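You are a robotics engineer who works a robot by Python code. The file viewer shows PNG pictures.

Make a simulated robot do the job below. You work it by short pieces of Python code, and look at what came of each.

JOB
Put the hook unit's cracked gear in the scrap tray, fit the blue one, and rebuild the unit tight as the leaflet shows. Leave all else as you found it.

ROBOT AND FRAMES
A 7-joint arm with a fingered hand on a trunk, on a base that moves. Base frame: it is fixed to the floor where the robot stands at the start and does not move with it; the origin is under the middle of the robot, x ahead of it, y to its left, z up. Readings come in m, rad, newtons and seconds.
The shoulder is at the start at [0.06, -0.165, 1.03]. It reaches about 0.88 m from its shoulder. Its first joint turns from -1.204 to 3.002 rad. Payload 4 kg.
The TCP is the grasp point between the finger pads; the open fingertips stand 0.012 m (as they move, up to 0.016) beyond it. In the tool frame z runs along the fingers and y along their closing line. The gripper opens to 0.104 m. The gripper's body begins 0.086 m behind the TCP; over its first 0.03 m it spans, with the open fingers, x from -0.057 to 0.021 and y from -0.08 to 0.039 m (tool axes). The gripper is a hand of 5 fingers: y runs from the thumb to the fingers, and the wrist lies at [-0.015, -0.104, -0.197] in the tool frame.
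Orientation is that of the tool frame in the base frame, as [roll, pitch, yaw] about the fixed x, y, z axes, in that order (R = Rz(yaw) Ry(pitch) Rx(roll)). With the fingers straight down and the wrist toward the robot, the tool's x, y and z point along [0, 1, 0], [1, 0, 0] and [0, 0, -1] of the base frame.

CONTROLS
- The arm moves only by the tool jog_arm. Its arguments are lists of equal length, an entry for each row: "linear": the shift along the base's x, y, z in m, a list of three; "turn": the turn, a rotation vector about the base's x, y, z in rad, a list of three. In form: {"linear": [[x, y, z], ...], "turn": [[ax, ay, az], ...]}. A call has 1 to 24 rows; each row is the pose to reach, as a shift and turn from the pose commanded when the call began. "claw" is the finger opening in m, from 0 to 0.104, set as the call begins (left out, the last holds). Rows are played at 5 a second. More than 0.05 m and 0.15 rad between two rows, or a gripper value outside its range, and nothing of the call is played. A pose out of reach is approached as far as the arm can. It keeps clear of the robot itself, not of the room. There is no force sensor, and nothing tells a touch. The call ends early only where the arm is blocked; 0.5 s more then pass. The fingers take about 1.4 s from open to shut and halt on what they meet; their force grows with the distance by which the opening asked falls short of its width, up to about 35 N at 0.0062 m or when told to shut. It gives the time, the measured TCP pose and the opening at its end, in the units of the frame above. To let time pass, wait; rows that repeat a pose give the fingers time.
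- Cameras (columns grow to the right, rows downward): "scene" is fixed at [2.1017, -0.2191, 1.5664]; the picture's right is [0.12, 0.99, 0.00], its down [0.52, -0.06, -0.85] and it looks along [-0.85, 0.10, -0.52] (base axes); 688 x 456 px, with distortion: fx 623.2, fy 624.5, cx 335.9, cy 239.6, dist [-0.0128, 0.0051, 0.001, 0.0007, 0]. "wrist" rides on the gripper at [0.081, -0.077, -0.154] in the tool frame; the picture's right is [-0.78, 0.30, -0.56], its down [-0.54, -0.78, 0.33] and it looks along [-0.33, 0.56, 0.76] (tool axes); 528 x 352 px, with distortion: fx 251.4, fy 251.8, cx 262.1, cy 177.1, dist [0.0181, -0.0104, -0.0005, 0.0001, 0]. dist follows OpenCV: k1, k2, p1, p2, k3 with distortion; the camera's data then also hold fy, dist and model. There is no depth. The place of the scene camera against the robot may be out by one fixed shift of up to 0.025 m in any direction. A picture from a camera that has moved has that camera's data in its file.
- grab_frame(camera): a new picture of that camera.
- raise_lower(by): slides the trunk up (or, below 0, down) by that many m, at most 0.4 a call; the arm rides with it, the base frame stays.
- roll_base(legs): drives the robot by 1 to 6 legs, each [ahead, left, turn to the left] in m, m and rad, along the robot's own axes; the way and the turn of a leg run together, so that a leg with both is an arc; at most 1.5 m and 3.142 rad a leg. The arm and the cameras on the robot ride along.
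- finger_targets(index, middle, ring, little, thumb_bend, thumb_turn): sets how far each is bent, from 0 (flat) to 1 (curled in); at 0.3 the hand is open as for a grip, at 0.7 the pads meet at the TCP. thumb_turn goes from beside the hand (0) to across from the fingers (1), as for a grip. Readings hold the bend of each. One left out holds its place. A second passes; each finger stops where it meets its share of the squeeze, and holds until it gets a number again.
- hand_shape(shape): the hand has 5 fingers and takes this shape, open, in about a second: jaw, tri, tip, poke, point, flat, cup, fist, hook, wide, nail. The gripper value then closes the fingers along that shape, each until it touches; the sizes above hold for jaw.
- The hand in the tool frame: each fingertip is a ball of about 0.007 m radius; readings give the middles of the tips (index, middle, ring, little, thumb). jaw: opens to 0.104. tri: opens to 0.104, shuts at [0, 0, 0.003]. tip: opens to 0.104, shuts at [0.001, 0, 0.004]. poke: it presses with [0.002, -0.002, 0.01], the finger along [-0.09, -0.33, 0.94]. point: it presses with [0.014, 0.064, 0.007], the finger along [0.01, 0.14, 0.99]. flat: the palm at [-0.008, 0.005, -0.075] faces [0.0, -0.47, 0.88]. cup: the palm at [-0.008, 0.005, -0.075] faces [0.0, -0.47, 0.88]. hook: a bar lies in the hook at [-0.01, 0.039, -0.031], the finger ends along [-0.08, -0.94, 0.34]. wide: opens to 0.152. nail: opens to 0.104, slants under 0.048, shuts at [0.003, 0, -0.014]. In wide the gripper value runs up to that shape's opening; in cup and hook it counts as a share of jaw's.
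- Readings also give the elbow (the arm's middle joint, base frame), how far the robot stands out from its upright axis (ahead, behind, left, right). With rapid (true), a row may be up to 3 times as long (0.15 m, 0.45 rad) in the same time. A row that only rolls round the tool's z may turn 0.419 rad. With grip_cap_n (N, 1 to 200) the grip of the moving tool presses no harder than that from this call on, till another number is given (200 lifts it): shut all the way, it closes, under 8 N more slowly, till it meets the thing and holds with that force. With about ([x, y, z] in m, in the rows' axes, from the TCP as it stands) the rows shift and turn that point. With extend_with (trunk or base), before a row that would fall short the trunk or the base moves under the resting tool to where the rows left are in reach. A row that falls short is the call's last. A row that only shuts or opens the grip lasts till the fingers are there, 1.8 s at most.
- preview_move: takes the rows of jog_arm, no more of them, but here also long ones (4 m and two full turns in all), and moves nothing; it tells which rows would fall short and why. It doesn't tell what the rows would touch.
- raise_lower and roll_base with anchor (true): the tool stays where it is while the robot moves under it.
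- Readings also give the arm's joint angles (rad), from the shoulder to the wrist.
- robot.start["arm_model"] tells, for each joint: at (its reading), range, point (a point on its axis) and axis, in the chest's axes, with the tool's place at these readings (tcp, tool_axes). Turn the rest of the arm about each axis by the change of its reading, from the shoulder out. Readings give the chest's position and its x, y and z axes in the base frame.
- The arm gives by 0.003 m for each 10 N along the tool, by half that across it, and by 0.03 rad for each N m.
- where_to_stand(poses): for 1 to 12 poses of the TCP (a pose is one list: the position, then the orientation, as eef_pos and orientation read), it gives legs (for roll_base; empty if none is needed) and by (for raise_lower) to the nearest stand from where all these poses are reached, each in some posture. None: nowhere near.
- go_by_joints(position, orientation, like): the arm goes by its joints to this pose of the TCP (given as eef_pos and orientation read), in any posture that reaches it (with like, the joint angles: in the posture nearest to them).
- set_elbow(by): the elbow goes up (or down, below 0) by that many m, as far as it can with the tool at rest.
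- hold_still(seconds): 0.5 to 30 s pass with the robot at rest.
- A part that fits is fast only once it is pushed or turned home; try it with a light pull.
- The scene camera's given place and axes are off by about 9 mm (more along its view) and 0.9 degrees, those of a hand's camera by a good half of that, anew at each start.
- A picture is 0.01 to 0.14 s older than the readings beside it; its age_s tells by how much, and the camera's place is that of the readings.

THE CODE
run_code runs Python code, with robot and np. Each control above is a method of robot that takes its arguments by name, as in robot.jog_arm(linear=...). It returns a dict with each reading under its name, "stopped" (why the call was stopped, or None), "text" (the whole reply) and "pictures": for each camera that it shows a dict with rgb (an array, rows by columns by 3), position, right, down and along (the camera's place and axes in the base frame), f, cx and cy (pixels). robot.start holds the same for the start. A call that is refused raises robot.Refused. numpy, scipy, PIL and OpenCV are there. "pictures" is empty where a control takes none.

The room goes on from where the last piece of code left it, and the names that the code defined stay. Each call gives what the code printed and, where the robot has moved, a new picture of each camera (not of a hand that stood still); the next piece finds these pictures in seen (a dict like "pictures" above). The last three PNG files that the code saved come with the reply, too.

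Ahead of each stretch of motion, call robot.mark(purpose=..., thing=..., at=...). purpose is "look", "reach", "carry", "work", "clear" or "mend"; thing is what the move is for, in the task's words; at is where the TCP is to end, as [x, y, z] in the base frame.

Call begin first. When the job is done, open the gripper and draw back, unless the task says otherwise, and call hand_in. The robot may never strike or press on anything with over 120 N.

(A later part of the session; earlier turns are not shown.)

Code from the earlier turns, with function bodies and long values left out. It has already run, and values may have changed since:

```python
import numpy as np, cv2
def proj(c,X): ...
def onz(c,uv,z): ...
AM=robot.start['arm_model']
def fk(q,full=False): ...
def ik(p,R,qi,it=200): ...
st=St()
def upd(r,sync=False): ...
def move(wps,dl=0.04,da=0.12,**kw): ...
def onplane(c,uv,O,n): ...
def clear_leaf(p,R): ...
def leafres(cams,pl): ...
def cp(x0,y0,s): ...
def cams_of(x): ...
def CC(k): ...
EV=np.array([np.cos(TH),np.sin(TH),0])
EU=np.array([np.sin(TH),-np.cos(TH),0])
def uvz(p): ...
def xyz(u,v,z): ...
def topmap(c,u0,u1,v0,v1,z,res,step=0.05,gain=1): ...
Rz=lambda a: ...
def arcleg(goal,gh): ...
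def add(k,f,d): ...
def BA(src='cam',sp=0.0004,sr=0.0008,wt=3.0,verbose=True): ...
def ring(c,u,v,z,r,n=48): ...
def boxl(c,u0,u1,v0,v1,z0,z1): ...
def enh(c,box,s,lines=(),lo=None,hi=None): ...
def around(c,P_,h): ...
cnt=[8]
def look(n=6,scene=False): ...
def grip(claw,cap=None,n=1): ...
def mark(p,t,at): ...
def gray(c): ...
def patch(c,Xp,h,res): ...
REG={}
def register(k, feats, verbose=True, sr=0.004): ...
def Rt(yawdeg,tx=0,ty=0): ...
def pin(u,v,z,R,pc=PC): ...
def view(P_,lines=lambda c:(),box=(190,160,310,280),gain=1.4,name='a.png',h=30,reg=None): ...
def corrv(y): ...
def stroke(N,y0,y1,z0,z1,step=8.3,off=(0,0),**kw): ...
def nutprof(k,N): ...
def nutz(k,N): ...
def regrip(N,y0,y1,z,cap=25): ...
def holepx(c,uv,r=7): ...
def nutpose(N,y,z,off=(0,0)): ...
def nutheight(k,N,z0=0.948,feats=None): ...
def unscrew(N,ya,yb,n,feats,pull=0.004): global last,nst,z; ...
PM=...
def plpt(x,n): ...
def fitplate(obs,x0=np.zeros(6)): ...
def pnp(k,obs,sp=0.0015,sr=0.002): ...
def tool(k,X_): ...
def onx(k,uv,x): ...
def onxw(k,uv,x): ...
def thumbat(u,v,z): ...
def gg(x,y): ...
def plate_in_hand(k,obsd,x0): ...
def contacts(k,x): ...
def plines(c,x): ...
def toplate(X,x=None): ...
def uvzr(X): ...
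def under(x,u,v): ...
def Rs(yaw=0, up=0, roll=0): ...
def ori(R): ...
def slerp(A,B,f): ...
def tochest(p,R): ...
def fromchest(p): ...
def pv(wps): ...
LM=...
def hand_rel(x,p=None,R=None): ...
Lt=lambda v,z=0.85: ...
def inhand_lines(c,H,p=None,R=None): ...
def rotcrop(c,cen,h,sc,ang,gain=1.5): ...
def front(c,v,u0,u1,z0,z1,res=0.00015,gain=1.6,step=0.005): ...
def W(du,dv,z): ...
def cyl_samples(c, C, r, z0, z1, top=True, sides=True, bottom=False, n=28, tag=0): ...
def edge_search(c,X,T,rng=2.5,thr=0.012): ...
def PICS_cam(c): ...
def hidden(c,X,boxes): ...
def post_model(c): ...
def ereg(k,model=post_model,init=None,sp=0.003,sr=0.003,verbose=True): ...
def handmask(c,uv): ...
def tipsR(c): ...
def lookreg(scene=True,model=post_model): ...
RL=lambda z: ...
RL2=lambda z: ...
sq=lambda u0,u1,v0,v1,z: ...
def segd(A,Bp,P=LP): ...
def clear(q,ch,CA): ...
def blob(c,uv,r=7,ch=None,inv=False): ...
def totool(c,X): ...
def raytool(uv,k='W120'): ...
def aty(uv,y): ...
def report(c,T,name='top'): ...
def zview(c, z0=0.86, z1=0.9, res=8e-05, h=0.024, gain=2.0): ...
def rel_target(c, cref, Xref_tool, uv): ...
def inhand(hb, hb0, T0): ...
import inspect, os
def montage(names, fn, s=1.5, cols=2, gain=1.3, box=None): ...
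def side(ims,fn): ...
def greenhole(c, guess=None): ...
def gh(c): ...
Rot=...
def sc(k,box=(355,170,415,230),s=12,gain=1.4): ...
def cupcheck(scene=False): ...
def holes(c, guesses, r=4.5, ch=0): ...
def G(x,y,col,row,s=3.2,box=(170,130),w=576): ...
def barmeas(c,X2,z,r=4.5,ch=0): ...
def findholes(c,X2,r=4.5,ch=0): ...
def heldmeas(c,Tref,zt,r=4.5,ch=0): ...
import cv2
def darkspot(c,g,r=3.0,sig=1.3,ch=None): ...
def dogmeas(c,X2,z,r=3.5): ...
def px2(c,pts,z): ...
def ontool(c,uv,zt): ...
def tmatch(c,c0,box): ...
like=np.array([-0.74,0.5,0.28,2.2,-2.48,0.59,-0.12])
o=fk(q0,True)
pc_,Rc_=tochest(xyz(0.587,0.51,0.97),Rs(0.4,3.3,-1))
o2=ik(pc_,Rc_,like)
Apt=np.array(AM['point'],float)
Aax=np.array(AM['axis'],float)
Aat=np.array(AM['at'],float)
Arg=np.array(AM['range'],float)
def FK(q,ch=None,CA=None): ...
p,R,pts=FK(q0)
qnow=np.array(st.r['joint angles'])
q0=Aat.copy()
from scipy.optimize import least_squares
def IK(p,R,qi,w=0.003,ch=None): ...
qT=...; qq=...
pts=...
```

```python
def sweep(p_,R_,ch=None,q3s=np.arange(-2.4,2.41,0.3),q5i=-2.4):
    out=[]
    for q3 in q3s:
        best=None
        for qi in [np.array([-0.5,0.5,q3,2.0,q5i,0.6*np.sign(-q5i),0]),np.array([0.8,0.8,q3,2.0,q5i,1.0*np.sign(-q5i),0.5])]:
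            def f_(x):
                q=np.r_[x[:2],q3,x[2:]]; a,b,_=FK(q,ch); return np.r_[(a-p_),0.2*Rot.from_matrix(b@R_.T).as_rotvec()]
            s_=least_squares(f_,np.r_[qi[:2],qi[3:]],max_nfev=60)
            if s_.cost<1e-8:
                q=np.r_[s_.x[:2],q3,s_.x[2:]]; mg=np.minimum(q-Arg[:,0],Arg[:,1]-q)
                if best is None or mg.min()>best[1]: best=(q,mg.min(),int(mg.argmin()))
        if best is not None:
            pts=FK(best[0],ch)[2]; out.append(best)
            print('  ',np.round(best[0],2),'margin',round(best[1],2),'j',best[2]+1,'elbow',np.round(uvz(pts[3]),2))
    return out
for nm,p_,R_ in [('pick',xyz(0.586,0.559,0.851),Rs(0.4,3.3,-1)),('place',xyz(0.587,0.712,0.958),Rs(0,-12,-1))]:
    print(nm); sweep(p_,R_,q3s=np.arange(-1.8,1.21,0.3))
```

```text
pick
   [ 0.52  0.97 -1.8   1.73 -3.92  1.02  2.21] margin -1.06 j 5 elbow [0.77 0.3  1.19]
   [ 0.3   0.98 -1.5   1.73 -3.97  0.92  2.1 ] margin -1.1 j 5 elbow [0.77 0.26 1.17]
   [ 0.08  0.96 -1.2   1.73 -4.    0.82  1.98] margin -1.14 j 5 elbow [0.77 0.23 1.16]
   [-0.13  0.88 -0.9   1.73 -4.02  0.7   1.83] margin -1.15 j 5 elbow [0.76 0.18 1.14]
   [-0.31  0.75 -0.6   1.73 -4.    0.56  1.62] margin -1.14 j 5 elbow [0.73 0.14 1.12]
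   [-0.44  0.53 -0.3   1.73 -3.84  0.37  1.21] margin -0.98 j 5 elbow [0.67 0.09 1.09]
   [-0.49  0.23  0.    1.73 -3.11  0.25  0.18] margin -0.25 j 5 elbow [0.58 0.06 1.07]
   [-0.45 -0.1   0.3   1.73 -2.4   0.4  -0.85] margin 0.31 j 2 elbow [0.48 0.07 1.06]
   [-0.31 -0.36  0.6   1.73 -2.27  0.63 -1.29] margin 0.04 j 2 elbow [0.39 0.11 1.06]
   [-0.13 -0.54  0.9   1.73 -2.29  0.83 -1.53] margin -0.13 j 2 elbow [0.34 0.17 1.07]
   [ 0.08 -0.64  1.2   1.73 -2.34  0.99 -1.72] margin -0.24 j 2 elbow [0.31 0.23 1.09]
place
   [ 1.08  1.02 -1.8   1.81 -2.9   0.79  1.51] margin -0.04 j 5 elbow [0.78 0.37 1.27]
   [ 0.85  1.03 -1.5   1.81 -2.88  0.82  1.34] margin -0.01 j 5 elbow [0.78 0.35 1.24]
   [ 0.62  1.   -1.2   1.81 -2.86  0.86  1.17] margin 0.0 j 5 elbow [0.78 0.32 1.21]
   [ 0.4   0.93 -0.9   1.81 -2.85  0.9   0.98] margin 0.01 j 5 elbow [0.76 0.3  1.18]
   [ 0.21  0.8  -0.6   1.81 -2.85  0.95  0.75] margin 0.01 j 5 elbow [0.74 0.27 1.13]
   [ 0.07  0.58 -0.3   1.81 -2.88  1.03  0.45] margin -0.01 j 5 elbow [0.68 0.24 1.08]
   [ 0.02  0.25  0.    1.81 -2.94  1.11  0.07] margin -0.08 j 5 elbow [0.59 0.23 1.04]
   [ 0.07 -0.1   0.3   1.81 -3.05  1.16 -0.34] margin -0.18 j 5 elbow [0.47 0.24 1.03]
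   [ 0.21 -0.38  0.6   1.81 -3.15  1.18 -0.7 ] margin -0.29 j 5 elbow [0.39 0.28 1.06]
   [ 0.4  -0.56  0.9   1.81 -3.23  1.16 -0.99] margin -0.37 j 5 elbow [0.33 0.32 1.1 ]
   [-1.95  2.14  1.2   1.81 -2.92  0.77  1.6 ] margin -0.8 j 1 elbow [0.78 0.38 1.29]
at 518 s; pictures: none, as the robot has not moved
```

```python
def Ru(deg): return Rot.from_rotvec(EU*np.radians(deg)).as_matrix()
def Rv(deg): return Rot.from_rotvec(EV*np.radians(deg)).as_matrix()
def Rw(deg): return Rot.from_rotvec(np.array([0,0,1.])*np.radians(deg)).as_matrix()
for yw in [10,20]:
  for nm,p_,R_ in [('pick',xyz(0.586,0.559,0.851),Rs(yw,3.3,-1)),('place',xyz(0.587,0.712,0.958),Ru(-15.5)@Rs(yw,3.3,-1))]:
    print(yw,nm); sweep(p_,R_,q3s=np.arange(-0.9,0.61,0.3))
print('flipped')
for nm,p_,R_ in [('turn',xyz(0.586,0.505,0.97),Rs(0.4,3.3,-1)),('pick',xyz(0.586,0.559,0.851),Rs(0.4,3.3,-1)),('place',xyz(0.587,0.712,0.958),Rs(0,-12,-1))]:
    print(nm); sweep(p_,R_,q3s=np.arange(-1.8,0.1,0.3),q5i=0.2)
```

```text
10 pick
   [-0.13  0.95 -0.9   1.7  -1.01 -0.53 -1.22] margin 0.81 j 4 elbow [0.77 0.19 1.16]
   [-0.32  0.83 -0.6   1.7  -0.95 -0.38 -1.44] margin 0.81 j 4 elbow [0.75 0.14 1.14]
   [-0.45  0.62 -0.3   1.7  -3.71  0.21  1.1 ] margin -0.85 j 5 elbow [0.7  0.1  1.11]
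   [-0.5   0.33 -0.    1.7  -2.44  0.24 -0.45] margin 0.42 j 5 elbow [0.61 0.07 1.08]
   [-0.45  0.01  0.3   1.7  -2.13  0.51 -1.09] margin 0.41 j 2 elbow [0.51 0.07 1.05]
   [-0.32 -0.26  0.6   1.7  -2.16  0.78 -1.38] margin 0.14 j 2 elbow [0.43 0.11 1.05]
10 place
   [ 0.4   1.01 -0.9   1.78 -2.65  0.7   0.76] margin 0.21 j 5 elbow [0.78 0.29 1.19]
   [ 0.21  0.89 -0.6   1.78 -2.62  0.79  0.54] margin 0.25 j 5 elbow [0.76 0.26 1.15]
   [ 0.07  0.68 -0.3   1.78 -2.61  0.91  0.26] margin 0.25 j 5 elbow [0.71 0.24 1.1 ]
   [ 0.01  0.37 -0.    1.78 -2.67  1.07 -0.09] margin 0.19 j 5 elbow [0.63 0.22 1.05]
   [ 0.07  0.03  0.3   1.78 -2.8   1.22 -0.46] margin 0.06 j 5 elbow [0.52 0.24 1.03]
   [ 0.21 -0.27  0.6   1.78 -2.95  1.31 -0.81] margin -0.09 j 5 elbow [0.42 0.28 1.05]
20 pick
   [-0.12  1.01 -0.9   1.65  1.85  0.36 -4.13] margin -1.13 j 7 elbow [0.78 0.19 1.17]
   [-0.3   0.89 -0.6   1.65 -1.26 -0.2  -1.16] margin 0.85 j 1 elbow [0.76 0.15 1.15]
   [-0.43  0.7  -0.3   1.65 -2.69  0.05  0.06] margin 0.17 j 5 elbow [0.72 0.11 1.12]
   [-0.48  0.43 -0.    1.65 -1.85  0.31 -1.04] margin 0.67 j 1 elbow [0.65 0.08 1.09]
   [-0.43  0.12  0.3   1.65 -1.93  0.63 -1.27] margin 0.52 j 2 elbow [0.55 0.08 1.06]
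   [-0.3  -0.15  0.6   1.65 -2.07  0.92 -1.46] margin 0.25 j 2 elbow [0.46 0.11 1.04]
20 place
   [ 0.41  1.06 -0.9   1.72 -2.32  0.54  0.39] margin 0.54 j 5 elbow [0.79 0.29 1.21]
   [ 0.22  0.95 -0.6   1.72 -2.29  0.66  0.2 ] margin 0.57 j 5 elbow [0.77 0.26 1.17]
   [ 0.08  0.76 -0.3   1.72 -2.31  0.83 -0.02] margin 0.55 j 5 elbow [0.73 0.24 1.12]
   [ 0.03  0.47 -0.    1.72 -2.4   1.04 -0.29] margin 0.46 j 5 elbow [0.66 0.23 1.07]
   [ 0.08  0.14  0.3   1.72 -2.57  1.26 -0.6 ] margin 0.3 j 5 elbow [0.55 0.25 1.04]
   [ 0.22 -0.15  0.6   1.72 -2.77  1.42 -0.91] margin 0.09 j 5 elbow [0.46 0.29 1.04]
flipped
turn
   [ 0.52  1.26 -1.8   2.22 -0.75 -1.15 -1.12] margin 0.3 j 4 elbow [0.82 0.26 1.26]
   [ 0.26  1.26 -1.5   2.22 -0.76 -1.09 -1.19] margin 0.3 j 4 elbow [0.82 0.23 1.25]
   [-0.01  1.25 -1.2   2.22 -0.76 -1.03 -1.26] margin 0.3 j 4 elbow [0.82 0.21 1.24]
   [-0.27  1.2  -0.9   2.22 -0.76 -0.96 -1.36] margin 0.3 j 4 elbow [0.81 0.18 1.23]
   [-0.5   1.09 -0.6   2.22 -0.74 -0.85 -1.5 ] margin 0.3 j 4 elbow [0.8  0.14 1.21]
   [-0.69  0.87 -0.3   2.22 -0.64 -0.69 -1.79] margin 0.3 j 4 elbow [0.76 0.07 1.18]
   [-0.78  0.44  0.    2.22 -0.2  -0.49 -2.55] margin 0.3 j 4 elbow [ 0.65 -0.    1.14]
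pick
   [ 0.52  0.97 -1.8   1.73 -0.78 -1.02 -0.93] margin 0.77 j 3 elbow [0.77 0.3  1.19]
   [ 0.3   0.98 -1.5   1.73 -0.82 -0.92 -1.05] margin 0.78 j 4 elbow [0.77 0.26 1.17]
   [ 0.08  0.96 -1.2   1.73 -0.86 -0.82 -1.16] margin 0.78 j 4 elbow [0.77 0.23 1.16]
   [-0.13  0.88 -0.9   1.73 -0.88 -0.7  -1.31] margin 0.78 j 4 elbow [0.75 0.18 1.14]
   [-0.31  0.75 -0.6   1.73 -0.86 -0.56 -1.52] margin 0.78 j 4 elbow [0.73 0.14 1.12]
   [-0.44  0.53 -0.3   1.73 -0.7  -0.37 -1.93] margin 0.71 j 1 elbow [0.67 0.09 1.09]
   [-0.49  0.23  0.    1.73  0.03 -0.25 -2.96] margin 0.04 j 7 elbow [0.58 0.06 1.07]
place
   [ 1.08  1.02 -1.8   1.81  0.24 -0.79 -1.63] margin 0.71 j 4 elbow [0.78 0.37 1.27]
   [ 0.85  1.03 -1.5   1.81  0.26 -0.82 -1.8 ] margin 0.71 j 4 elbow [0.78 0.35 1.24]
   [ 0.62  1.   -1.2   1.81  0.28 -0.86 -1.97] margin 0.71 j 4 elbow [0.78 0.32 1.21]
   [ 0.4   0.93 -0.9   1.81  0.29 -0.9  -2.16] margin 0.71 j 4 elbow [0.76 0.3  1.18]
   [ 0.21  0.8  -0.6   1.81  0.29 -0.95 -2.39] margin 0.61 j 7 elbow [0.74 0.27 1.13]
   [ 0.07  0.58 -0.3   1.81  0.26 -1.03 -2.69] margin 0.31 j 7 elbow [0.68 0.24 1.08]
   [ 0.02  0.25  0.    1.81  0.2  -1.11 -3.07] margin -0.07 j 7 elbow [0.59 0.23 1.04]
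at 518 s; pictures: none, as the robot has not moved
```

```python
def jpath(qa,qb):
    L=0; pp=None
    for f_ in np.linspace(0,1,11):
        a,b,pts=FK(qa+(qb-qa)*f_); cam=a+b@np.array([0.081,-0.077,-0.154])
        if pp is not None: L+=np.linalg.norm(a-pp)
        pp=a
        fa=pts[3]; wb=pts[5]; t_=np.clip((cam-fa)@(wb-fa)/((wb-fa)@(wb-fa)),0,1); dc=np.linalg.norm(fa+t_*(wb-fa)-cam)
        print(round(f_,1),'tcp',np.round(uvz(a),3),'z',np.round([b[:,2]@EU,b[:,2]@EV,b[2,2]],2),'elbow',np.round(uvz(pts[3]),3),'wrist',np.round(uvz(pts[5]),3),'cam',np.round(uvz(cam),3),'cam-forearm',round(dc,3))
    print('len',L)
qF,e1,e2,_=IK(xyz(0.586,0.505,0.95),Rs(0.4,3.3,-1),np.array([0.26,1.26,-1.5,2.22,-0.76,-1.09,-1.19])); print(np.round(qF,2),e1)
jpath(qnow,qF)
qY,e1,e2,_=IK(xyz(0.596,0.505,0.97),Rs(12,3.3,-1),like); print(np.round(qY,2),e1)
jpath(qnow,qY)
print([ (k,np.round(uvz(v),3).tolist()) for k,v in LM.items()][:40])
print(robot.preview_move.__doc__)
print(pv([(xyz(0.586,0.505,0.97),Rs(0.4,3.3,-1))]))
```

```text
[ 0.25  1.22 -1.51  2.15 -0.79 -1.08 -1.16] 3.7097511561994e-06
0.0 tcp [0.588 0.621 1.013] z [ 0.04  0.   -1.  ] elbow [0.724 0.456 1.346] wrist [0.477 0.605 1.206] cam [0.506 0.701 1.164] cam-forearm 0.109
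0.1 tcp [0.522 0.572 0.952] z [-0.31 -0.13 -0.94] elbow [0.736 0.442 1.317] wrist [0.485 0.581 1.172] cam [0.492 0.671 1.112] cam-forearm 0.109
0.2 tcp [0.454 0.526 0.924] z [-0.61 -0.19 -0.77] elbow [0.746 0.424 1.291] wrist [0.494 0.554 1.142] cam [0.481 0.639 1.075] cam-forearm 0.109
0.3 tcp [0.394 0.495 0.924] z [-0.84 -0.16 -0.52] elbow [0.757 0.402 1.269] wrist [0.503 0.525 1.116] cam [0.476 0.609 1.052] cam-forearm 0.109
0.4 tcp [0.351 0.484 0.94 ] z [-0.96 -0.02 -0.27] elbow [0.767 0.379 1.252] wrist [0.512 0.495 1.094] cam [0.481 0.582 1.037] cam-forearm 0.109
0.5 tcp [0.332 0.491 0.961] z [-0.98  0.18 -0.05] elbow [0.776 0.354 1.239] wrist [0.522 0.463 1.076] cam [0.498 0.557 1.027] cam-forearm 0.109
0.6 tcp [0.341 0.511 0.976] z [-0.9   0.42  0.1 ] elbow [0.785 0.329 1.23 ] wrist [0.532 0.43  1.061] cam [0.526 0.53  1.018] cam-forearm 0.109
0.7 tcp [0.377 0.531 0.981] z [-0.74  0.66  0.17] elbow [0.793 0.303 1.226] wrist [0.542 0.398 1.051] cam [0.562 0.496 1.01 ] cam-forearm 0.109
0.8 tcp [0.434 0.542 0.974] z [-0.51  0.84  0.17] elbow [0.801 0.279 1.227] wrist [0.552 0.365 1.045] cam [0.6   0.454 1.005] cam-forearm 0.109
0.9 tcp [0.507 0.534 0.961] z [-0.26  0.96  0.12] elbow [0.808 0.257 1.231] wrist [0.561 0.333 1.042] cam [0.637 0.403 1.007] cam-forearm 0.107
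1.0 tcp [0.586 0.505 0.95 ] z [-0.01  1.    0.06] elbow [0.815 0.236 1.239] wrist [0.571 0.302 1.043] cam [0.667 0.347 1.019] cam-forearm 0.097
len 0.618621819945661
[-0.8   0.43  0.17  2.16 -2.54  0.4  -0.22] 9.18647946512901e-06
0.0 tcp [0.588 0.621 1.013] z [ 0.04  0.   -1.  ] elbow [0.724 0.456 1.346] wrist [0.477 0.605 1.206] cam [0.506 0.701 1.164] cam-forearm 0.109
0.1 tcp [0.493 0.604 0.966] z [-0.24  0.   -0.97] elbow [0.715 0.453 1.289] wrist [0.441 0.581 1.182] cam [0.45  0.679 1.136] cam-forearm 0.109
0.2 tcp [0.404 0.58  0.944] z [-0.51  0.   -0.86] elbow [0.705 0.437 1.234] wrist [0.416 0.557 1.166] cam [0.411 0.655 1.118] cam-forearm 0.109
0.3 tcp [0.332 0.561 0.943] z [-0.73  0.04 -0.69] elbow [0.696 0.407 1.182] wrist [0.404 0.535 1.153] cam [0.392 0.634 1.108] cam-forearm 0.109
0.4 tcp [0.285 0.553 0.956] z [-0.87  0.13 -0.47] elbow [0.688 0.365 1.137] wrist [0.406 0.516 1.141] cam [0.393 0.616 1.099] cam-forearm 0.109
0.5 tcp [0.269 0.557 0.973] z [-0.92  0.28 -0.27] elbow [0.681 0.313 1.103] wrist [0.42  0.497 1.126] cam [0.415 0.599 1.088] cam-forearm 0.109
0.6 tcp [0.286 0.569 0.984] z [-0.88  0.46 -0.11] elbow [0.674 0.252 1.08 ] wrist [0.446 0.475 1.109] cam [0.455 0.577 1.071] cam-forearm 0.109
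0.7 tcp [0.335 0.578 0.984] z [-0.76  0.65 -0.  ] elbow [0.668 0.186 1.072] wrist [0.482 0.447 1.089] cam [0.509 0.545 1.052] cam-forearm 0.109
0.8 tcp [0.409 0.574 0.976] z [-0.58  0.81  0.05] elbow [0.662 0.119 1.08 ] wrist [0.525 0.409 1.072] cam [0.573 0.499 1.034] cam-forearm 0.109
0.9 tcp [0.5   0.55  0.967] z [-0.39  0.92  0.06] elbow [0.656 0.053 1.103] wrist [0.573 0.36  1.061] cam [0.641 0.438 1.028] cam-forearm 0.109
1.0 tcp [0.596 0.505 0.97 ] z [-0.21  0.98  0.06] elbow [ 0.65  -0.006  1.142] wrist [0.622 0.303 1.063] cam [0.707 0.367 1.039] cam-forearm 0.109
len 0.6978411058399245
[('bNR', [0.671, 0.671, 0.859]), ('bFR', [0.671, 0.82, 0.859]), ('pR', [0.643, 0.792, 0.932]), ('pL', [0.531, 0.792, 0.932])]
None
would fall short: row 1 (row 1: joint 5 at its end (1 is at the shoulder); short by 0.045 m and 0.768 rad; another posture of the arm reaches the last
at 518 s; pictures: scene, wrist
```

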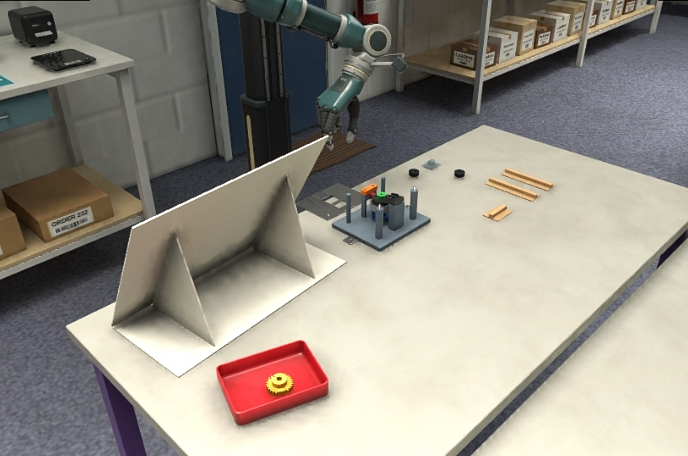

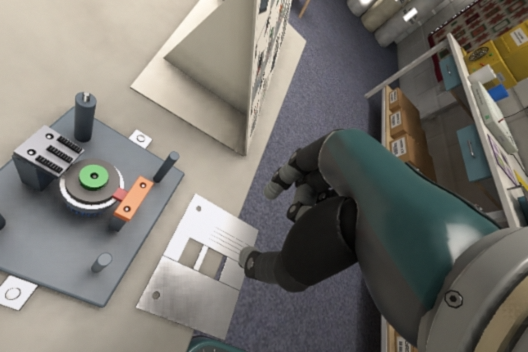

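```python
c=REG['W172']
print(np.round(uvz(onz(c,np.array([246,153.]),0.85)),3), np.round(uvz(onz(c,np.array([132,88.]),0.85)),3))
s=CC('S172')
b0=onz(c,np.array([246,153.]),0.85); u0_=uvz(b0)[0]
Xt=onplane(s,np.array([327,137.]),b0,EU) if True else None
print(np.round(uvz(Xt),3))
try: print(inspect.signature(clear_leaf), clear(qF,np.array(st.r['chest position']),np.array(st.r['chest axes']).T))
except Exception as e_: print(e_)
for nm,p_,R_ in [('pick',xyz(0.586,0.559,0.851),Rs(0.4,3.3,-1)),('place',xyz(0.587,0.712,0.958),Rs(0,-12,-1)),('place2',xyz(0.587,0.720,0.965),Rs(0,-15,-1))]:
    print(nm,'cam',np.round(uvz(p_+R_@np.array([0.081,-0.077,-0.154])),3))
```

```text
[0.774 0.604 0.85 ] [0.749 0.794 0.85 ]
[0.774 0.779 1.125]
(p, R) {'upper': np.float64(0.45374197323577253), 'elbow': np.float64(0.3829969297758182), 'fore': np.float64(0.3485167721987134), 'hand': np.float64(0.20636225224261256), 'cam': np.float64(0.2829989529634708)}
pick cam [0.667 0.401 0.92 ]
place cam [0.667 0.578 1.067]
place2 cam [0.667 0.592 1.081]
at 518 s; pictures: none, as the robot has not moved
```

```python
Rpick=Rs(0.4,3.3,-1)
r=robot.go_by_joints(position=list(xyz(0.586,0.500,0.95)),orientation=ori(Rpick),like=list(qF))
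upd(r,True)
print(r['stopped'], np.round(uvz(r['eef_pos']),4), r['joint angles'], r['chest position'])
st.p=xyz(0.586,0.500,0.95); st.R=Rpick
print(r['text'][:600])
print(pv([(xyz(0.586,0.505,0.852),Rpick),(xyz(0.586,0.558,0.851),Rpick),(xyz(0.586,0.56,0.97),Rs(0,0,-1)),(xyz(0.587,0.712,0.975),Rs(0,-12,-1)),(xyz(0.587,0.712,0.955),Rs(0,-14,-1)),(xyz(0.587,0.68,0.925),Rs(0,-3,-1))]))
```

```text
None [0.586  0.4993 0.9498] [0.213, 1.229, -1.489, 2.154, -0.81, -1.08, -1.154] [0.3192, -0.184, 1.3723]
time: 522.0
eef_pos: [0.755, -0.1506, 0.9498]
orientation: [-1.512, -0.012, -0.891]
finger_gap: 0.0447
shape: tip
bend: [0.52, 0.93, 0.95, 0.96, 0.52, 1.0]
fingertips: [[0.0, 0.0288, 0.0033], [-0.0096, -0.004, -0.0467], [-0.025, -0.007, -0.0546], [-0.0363, -0.0096, -0.0607], [0.0002, -0.0286, 0.003]]
joint angles: [0.213, 1.229, -1.489, 2.154, -0.81, -1.08, -1.154]
elbow: [0.6857, -0.4951, 1.2419]
trunk travel left (down, up): [-0.866, 0.044]
robot x, y, heading: [0.3127, -0.1758, 0.683]
stands out: [0.376, 0.24, 0.24, 0.551]
chest position: [0.3192, -0.184, 1.3723]
chest axes: [[0.7786, 0.627
every row is in reach
at 522 s; pictures: scene, wrist
```

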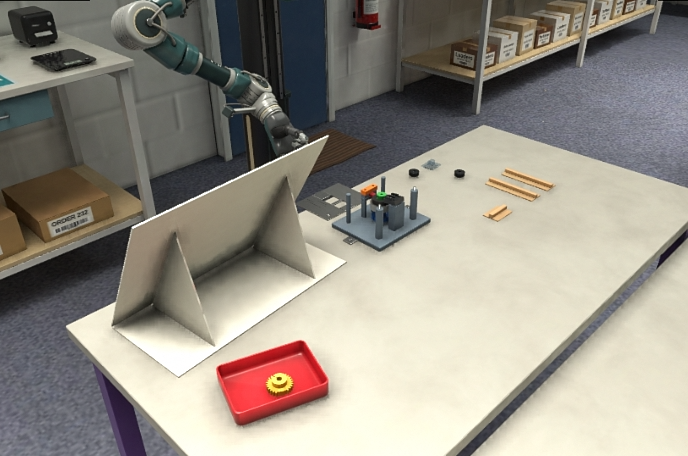

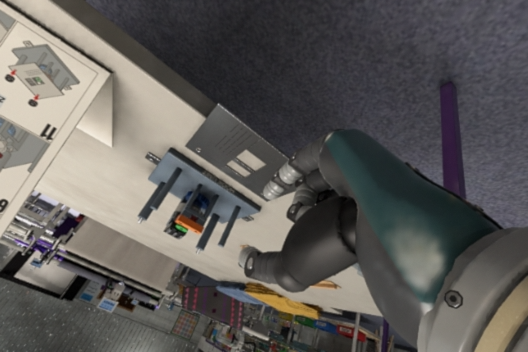

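```python
r=robot.hand_shape(shape='tri'); upd(r,False)
r=move([(xyz(0.586,0.505,0.90),Rpick),(xyz(0.586,0.512,0.865),Rpick),(xyz(0.586,0.517,0.851),Rpick)],claw=0.03)
c=lookreg(True)
montage(['W81','W%d'%cnt[0]],'a.png',3,box=(130,100,400,330),gain=1.4)
```

```text
t 524.4 stop None pos [0.7688, -0.1408, 0.8508] err mm [-0.1 -1.2 -0.2] rot err [-0.     0.001 -0.   ] gap 0.035 q [0.19, 1.007, -1.478, 1.778, -0.906, -0.984, -1.019] elbow [0.6701, -0.4583, 1.1766] chest [0.3191, -0.1837, 1.3723]
W173 cmd [0.586 0.517 0.851] eef-cmd [ 0.9 -0.8 -0.2] cam-cmd [-2.1  2.1 -0.2] rot [-2. -0. -3.] gap 0.035 tips [0.0085, 0.0228, 0.0032] [0.0004, -0.0245, 0.0026]
W173 n 225 med 0.3 tcp [0.5816 0.5148 0.8422] -cmd [-4.4 -2.2 -8.8] rot [27. 18. -4.]
at 524 s; pictures: scene, wrist, a.png
```

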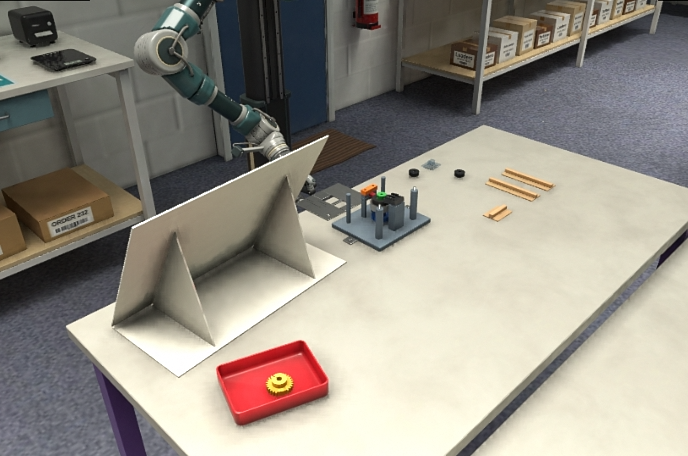

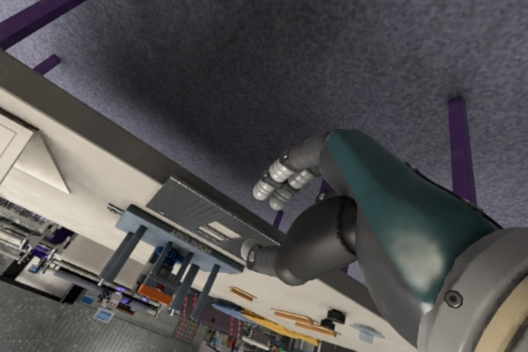

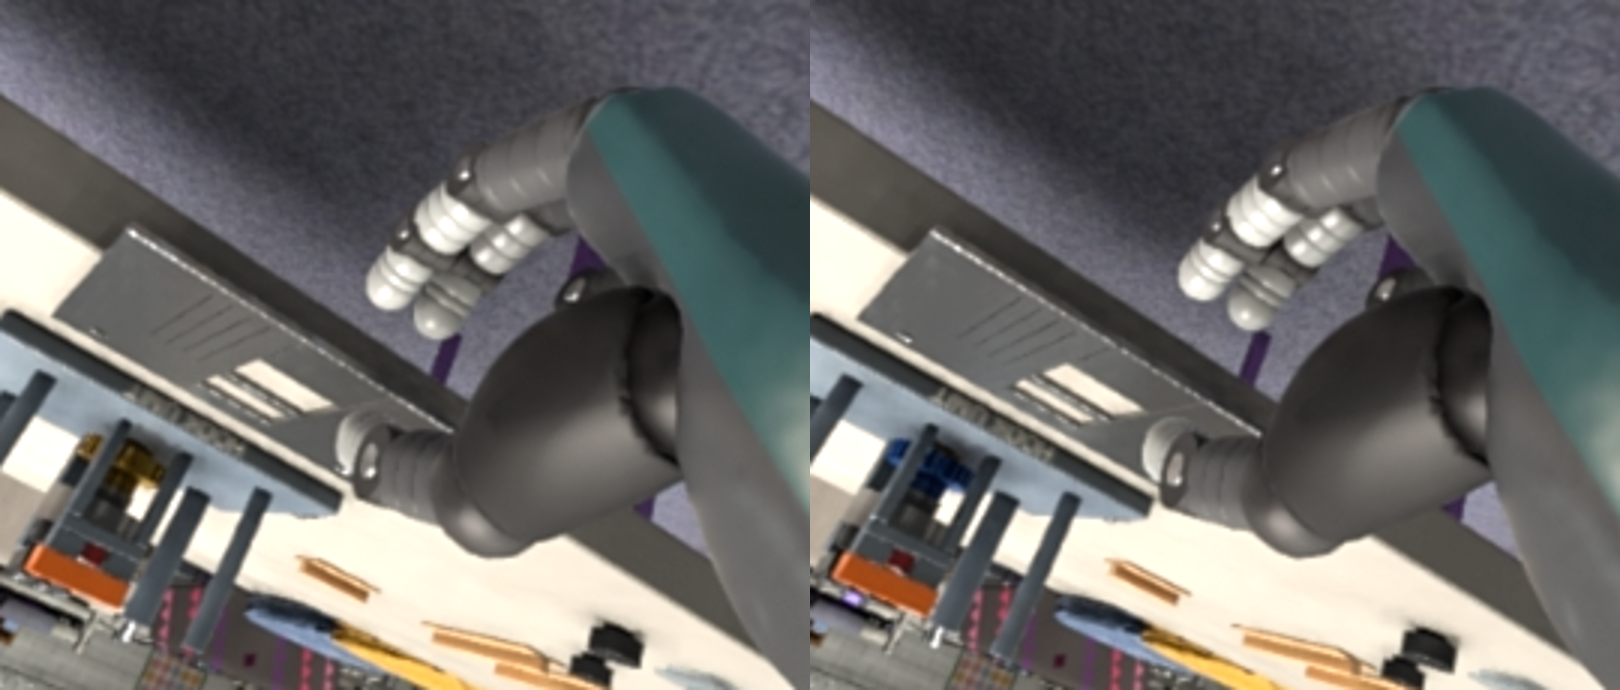

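```python
r=move([(xyz(0.586,0.538,0.8505),Rpick),(xyz(0.586,0.5570,0.8500),Rpick)],dl=0.022)
c=look(n=8,scene=True)
PLT={'hL':(0.529,0.6345),'hR':(0.6414,0.6354)}
def plate_world(x):
    # x: du,dv,dz (m) of hole midpoint from its seat, then rotations about u,v,z (rad) about that midpoint
    Hm=xyz(0.5871,0.79175,0.9335); Rr_=Rot.from_rotvec(EU*x[3]+EV*x[4]+np.array([0,0,1.])*x[5]).as_matrix()
    return {n:Hm+EU*x[0]+EV*x[1]+np.array([0,0,x[2]])+Rr_@(xyz(u,v,0.9335)-Hm) for n,(u,v) in PM.items()}
xT=np.array([0.5852-0.5871,0.63495-0.79175,0.8525-0.9335,0,0,np.radians(0.46)])
def drawplate(c,PW,box,s,gain=1.5,extra=()):
    im=np.clip(c['rgb'].astype(float)*gain,0,255).astype(np.uint8)[box[1]:box[3],box[0]:box[2]]
    im=cv2.resize(im,None,fx=s,fy=s,interpolation=cv2.INTER_CUBIC).copy()
    def pp(X_): 
        a=np.ravel(proj(c,X_))[:2]; return (int(round(((a[0]-box[0]+0.5)*s-0.5)*16)),int(round(((a[1]-box[1]+0.5)*s-0.5)*16)))
    for quad in [('cFL','cFR','cNR','cNL'),('sFL','sFR','sNR','sNL'),('wFL','wFR','wNR','wNL')]:
        for i in range(4):
            a,b=PW[quad[i]],PW[quad[(i+1)%4]]
            for t_ in np.linspace(0,1,14): cv2.circle(im,pp(a+(b-a)*t_),14,(255,0,255),-1,cv2.LINE_AA,4)
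    for n in ['hL','hR']: cv2.circle(im,pp(PW[n]),24,(0,255,0),-1,cv2.LINE_AA,4)
    for X_ in extra: cv2.circle(im,pp(X_),24,(255,0,0),-1,cv2.LINE_AA,4)
    return im
side([drawplate(c,plate_world(xT),(140,140,320,300),6)],'a.png')
```

```text
t 525.3 stop None pos [0.8012, -0.113, 0.8512] err mm [0.9 1.9 1.2] rot err [-0.001  0.002 -0.002] gap 0.0306 q [0.255, 0.976, -1.447, 1.728, -0.829, -0.913, -1.07] elbow [0.6772, -0.4439, 1.1713] chest [0.3181, -0.1807, 1.3716]
W174 cmd [0.586 0.557 0.85 ] eef-cmd [-0.9  1.9  1.2] cam-cmd [-2.7  2.2  0.8] rot [-3.  1. -3.] gap 0.0306 tips [0.0086, 0.0221, 0.004] [0.0001, -0.024, 0.003]
at 525 s; pictures: scene, wrist, a.png
```

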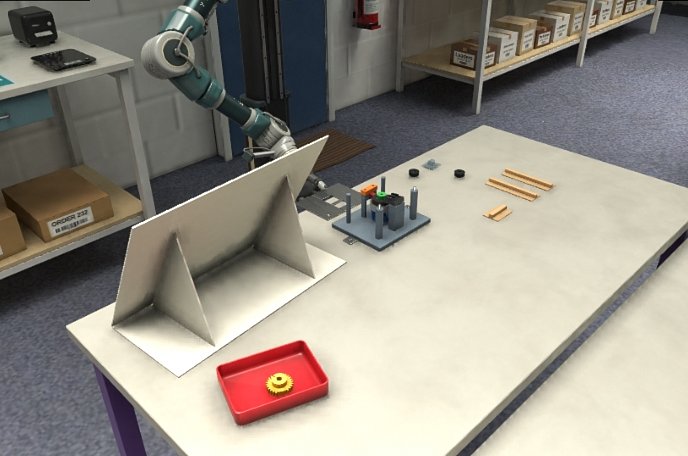

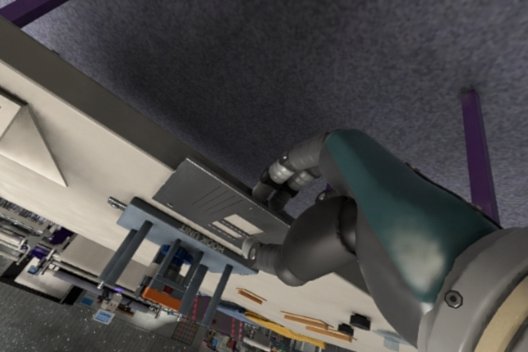

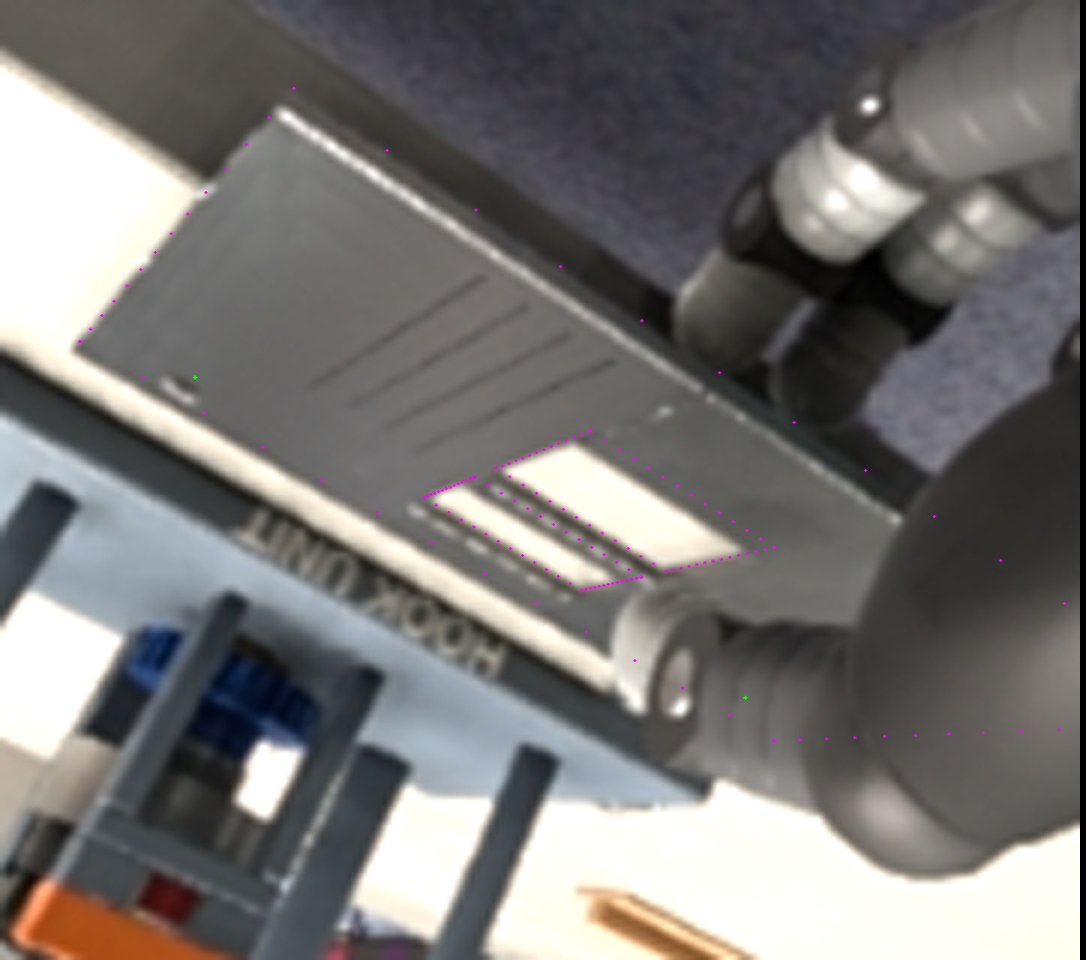

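```python
def campose(c): return np.array(c['position']), np.array([c['right'],c['down'],c['along']])
def withpose(c,x):
    # shift (u,v,z) and turn (about u,v,z through the TCP)
    p,M=campose(c); t0=c['tcpc']; Q=Rot.from_rotvec(EU*x[3]+EV*x[4]+np.array([0,0,1.])*x[5]).as_matrix()
    dt=EU*x[0]+EV*x[1]+np.array([0,0,x[2]])
    d_=dict(c); d_['position']=t0+dt+Q@(p-t0); M2=M@Q.T; d_['right'],d_['down'],d_['along']=M2
    d_['tcpr']=t0+dt; d_['Rr']=Q@c['R']; return d_
def PJ(c,X_): return np.array([np.ravel(proj(c,x_))[:2] for x_ in np.atleast_2d(X_)])
def Z(x,y,box,s): return np.array([box[0]+(x+0.5)/s-0.5, box[1]+(y+0.5)/s-0.5])
def fitcam(c,pairs,sp=0.004,sr=0.004,spx=0.4):
    X_=np.array([a for a,b in pairs]); U_=np.array([b for a,b in pairs])
    def f_(x): return np.r_[((PJ(withpose(c,x),X_)-U_)/spx).ravel(),x[:3]/sp,x[3:]/sr]
    s_=least_squares(f_,np.zeros(6),x_scale=1e-3,loss='soft_l1')
    d_=withpose(c,s_.x); cov=np.linalg.inv(s_.jac.T@s_.jac)
    print('tcp',np.round(uvz(d_['tcpr']),4),'dx',np.round(s_.x*1000,1),'sd',np.round(np.sqrt(np.diag(cov))*1000,1),'res',np.round(PJ(d_,X_)-U_,1).tolist())
    return d_
c=CC('W174'); PW=plate_world(xT); bx=(140,140)
prs=[(PW['cNR'],Z(277,119,bx,6)),(PW['cFR'],Z(76,349,bx,6)),(PW['hR'],Z(181,388,bx,6)),(PW['wNR'],Z(573,442,bx,6)),(PW['wNL'],Z(746,550,bx,6))]
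d174=fitcam(c,prs)
ex=[xyz(0.531,0.7917,0.940),xyz(0.6432,0.7918,0.940),xyz(0.567,0.7035,0.929),xyz(0.6065,0.7035,0.929),xyz(0.567,0.7035,0.920),xyz(0.6065,0.7035,0.920),xyz(0.531,0.7009,0.9313),xyz(0.643,0.7009,0.9313),xyz(0.531,0.7009,0.859),xyz(0.643,0.7009,0.859),xyz(0.671,0.671,0.859),xyz(0.503,0.671,0.859)]
side([drawplate(d174,PW,(90,140,320,345),6,extra=ex)],'a.png')
```

```text
tcp [0.5841 0.551  0.8514] dx [ 0.8 -8.2  0.5  1.8  2.2  1.2] sd [0.3 1.  0.5 3.5 3.9 3. ] res [[0.1, -0.2], [-0.2, 0.5], [1.0, -0.2], [-1.0, -0.2], [0.1, 0.5]]
at 525 s; pictures: a.png
```

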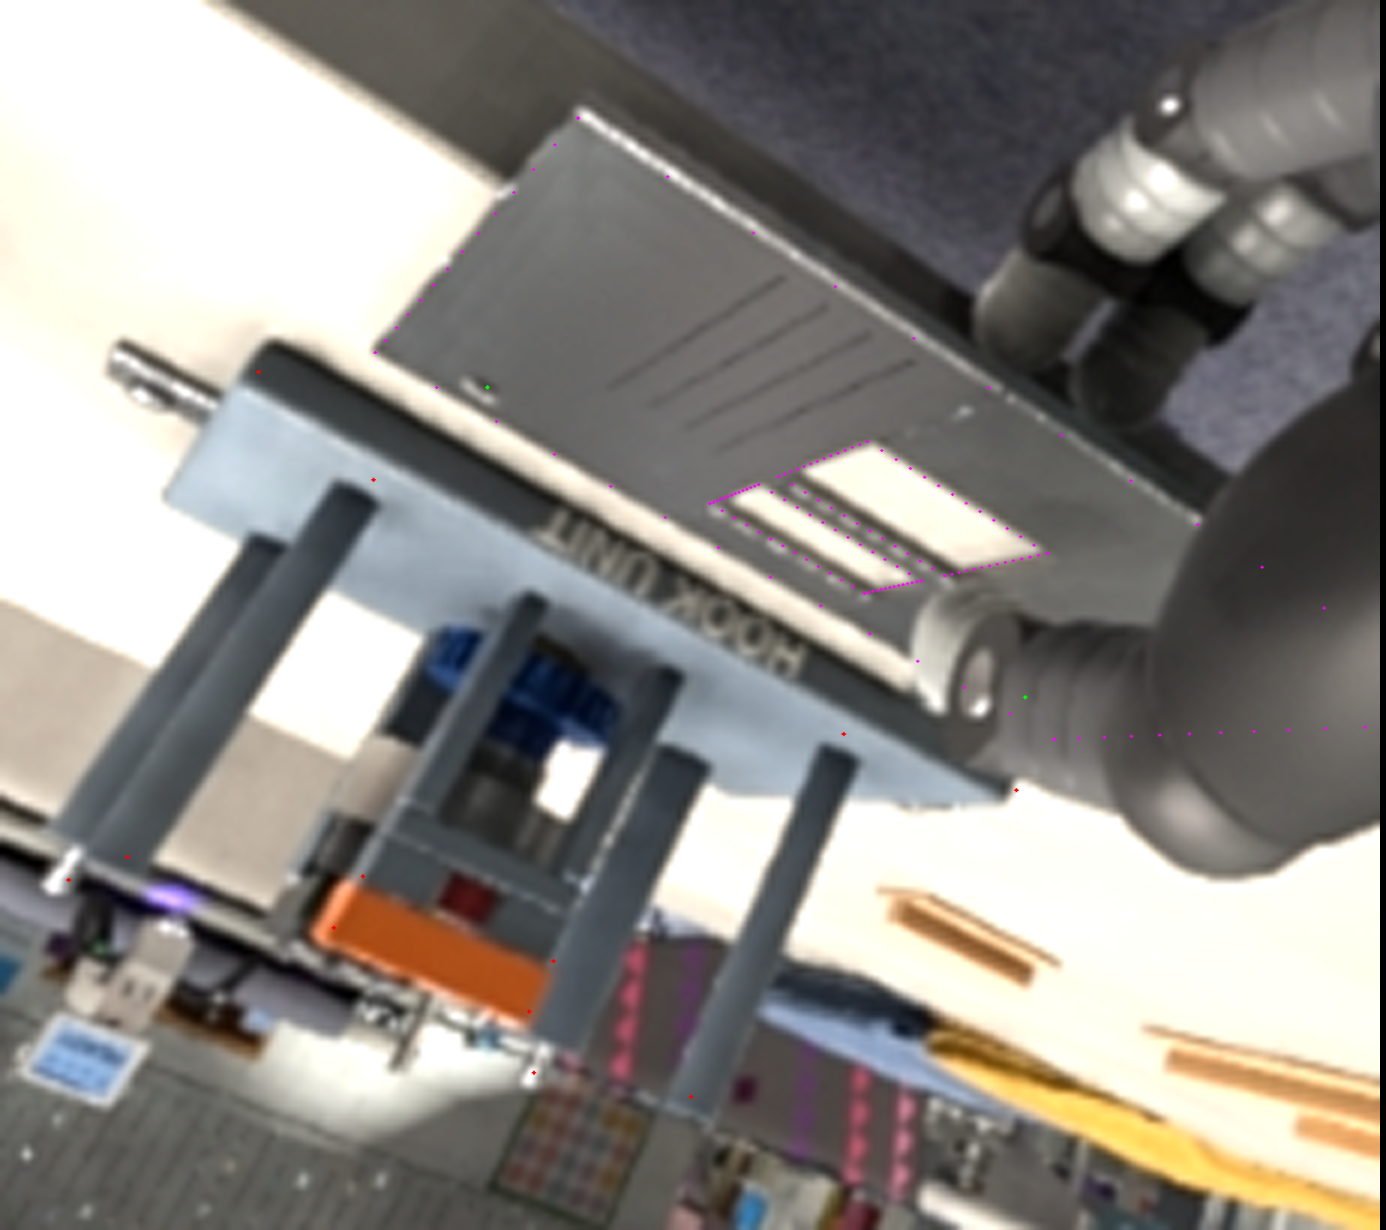

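```python
b2=(90,140)
up=[(xyz(0.6432,0.7918,0.940),Z(57,890,b2,6)),(xyz(0.531,0.7917,0.940),Z(530,1082,b2,6)),(xyz(0.6065,0.7035,0.929),Z(327,942,b2,6)),(xyz(0.6065,0.7035,0.920),Z(358,885,b2,6)),(xyz(0.643,0.7009,0.9313),Z(116,868,b2,6)),(xyz(0.531,0.7009,0.9313),Z(688,1112,b2,6))]
d174=fitcam(c,prs+up,sr=0.01)
d_=fitcam(c,up,sr=0.004)
print({n:np.round(d174['Rr'].T@(PW[n]-d174['tcpr'])*1000,1).tolist() for n in ['cNL','cNR','hL','hR','cNM','wNM']})
```

```text
tcp [0.5836 0.5538 0.8503] dx [ 0.3 -5.4 -0.5 -3.5  3.6  3. ] sd [0.3 1.3 0.5 2.9 3.8 2.4] res [[0.0, -1.1], [-1.2, 0.9], [0.3, 0.2], [-0.5, 0.1], [1.0, 0.9], [0.0, 0.0], [-0.1, 0.2], [-0.0, -0.7], [-0.3, 0.1], [0.2, -0.1], [0.2, -0.7]]
tcp [0.5835 0.5553 0.8494] dx [ 0.2 -3.9 -1.4  0.6  0.5  1.9] sd [0.7 1.7 0.6 3.1 2.8 3.4] res [[0.1, -0.1], [0.0, 0.4], [-0.1, -0.4], [-0.3, 0.4], [0.0, -0.0], [0.3, -0.1]]
{'cNL': [-70.8, -4.0, -16.5], 'cNR': [75.2, -2.0, -16.4], 'hL': [-53.9, 1.3, 81.1], 'hR': [58.3, 2.8, 81.2], 'cNM': [2.2, -3.0, -16.5], 'wNM': [2.2, -1.2, 17.2]}
at 525 s; pictures: none, as the robot has not moved
```

```python
r=move([(xyz(0.588,0.5605,0.8497),Rpick)])
grip(0,200)
c=look(n=8,scene=True)
c=CC('W%d'%cnt[0]); print(np.round(np.array(c['tips'])*1000,1).tolist())
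d_=withpose(c,np.array([0.3,-5,-0.7,0,0,0])/1000)
side([drawplate(d_,PW,(90,140,320,345),6,extra=ex)],'a.png')
```

```text
t 525.8 stop None pos [0.804, -0.1132, 0.8498] err mm [-0.3  1.1  0.1] rot err [-0.001  0.003 -0.002] gap 0.0311 q [0.26, 0.977, -1.443, 1.719, -0.827, -0.901, -1.065] elbow [0.6796, -0.4468, 1.1746] chest [0.3181, -0.1808, 1.3716]
gap 0.0011 bend [0.71, 0.71, 0.96, 0.97, 0.69, 1.0] None
W175 cmd [0.588  0.5605 0.8497] eef-cmd [-0.7  0.7  0. ] cam-cmd [-3.7  2.1  2.1] rot [-2.  1. -2.] gap 0.0011 tips [0.0083, 0.0045, 0.0028] [-0.0006, -0.0076, 0.0015]
[[8.3, 4.5, 2.8], [-11.4, 4.5, 3.9], [-24.3, -8.0, -57.1], [-36.6, -7.0, -62.6], [-0.6, -7.6, 1.5]]
at 528 s; pictures: scene, wrist, a.png
```

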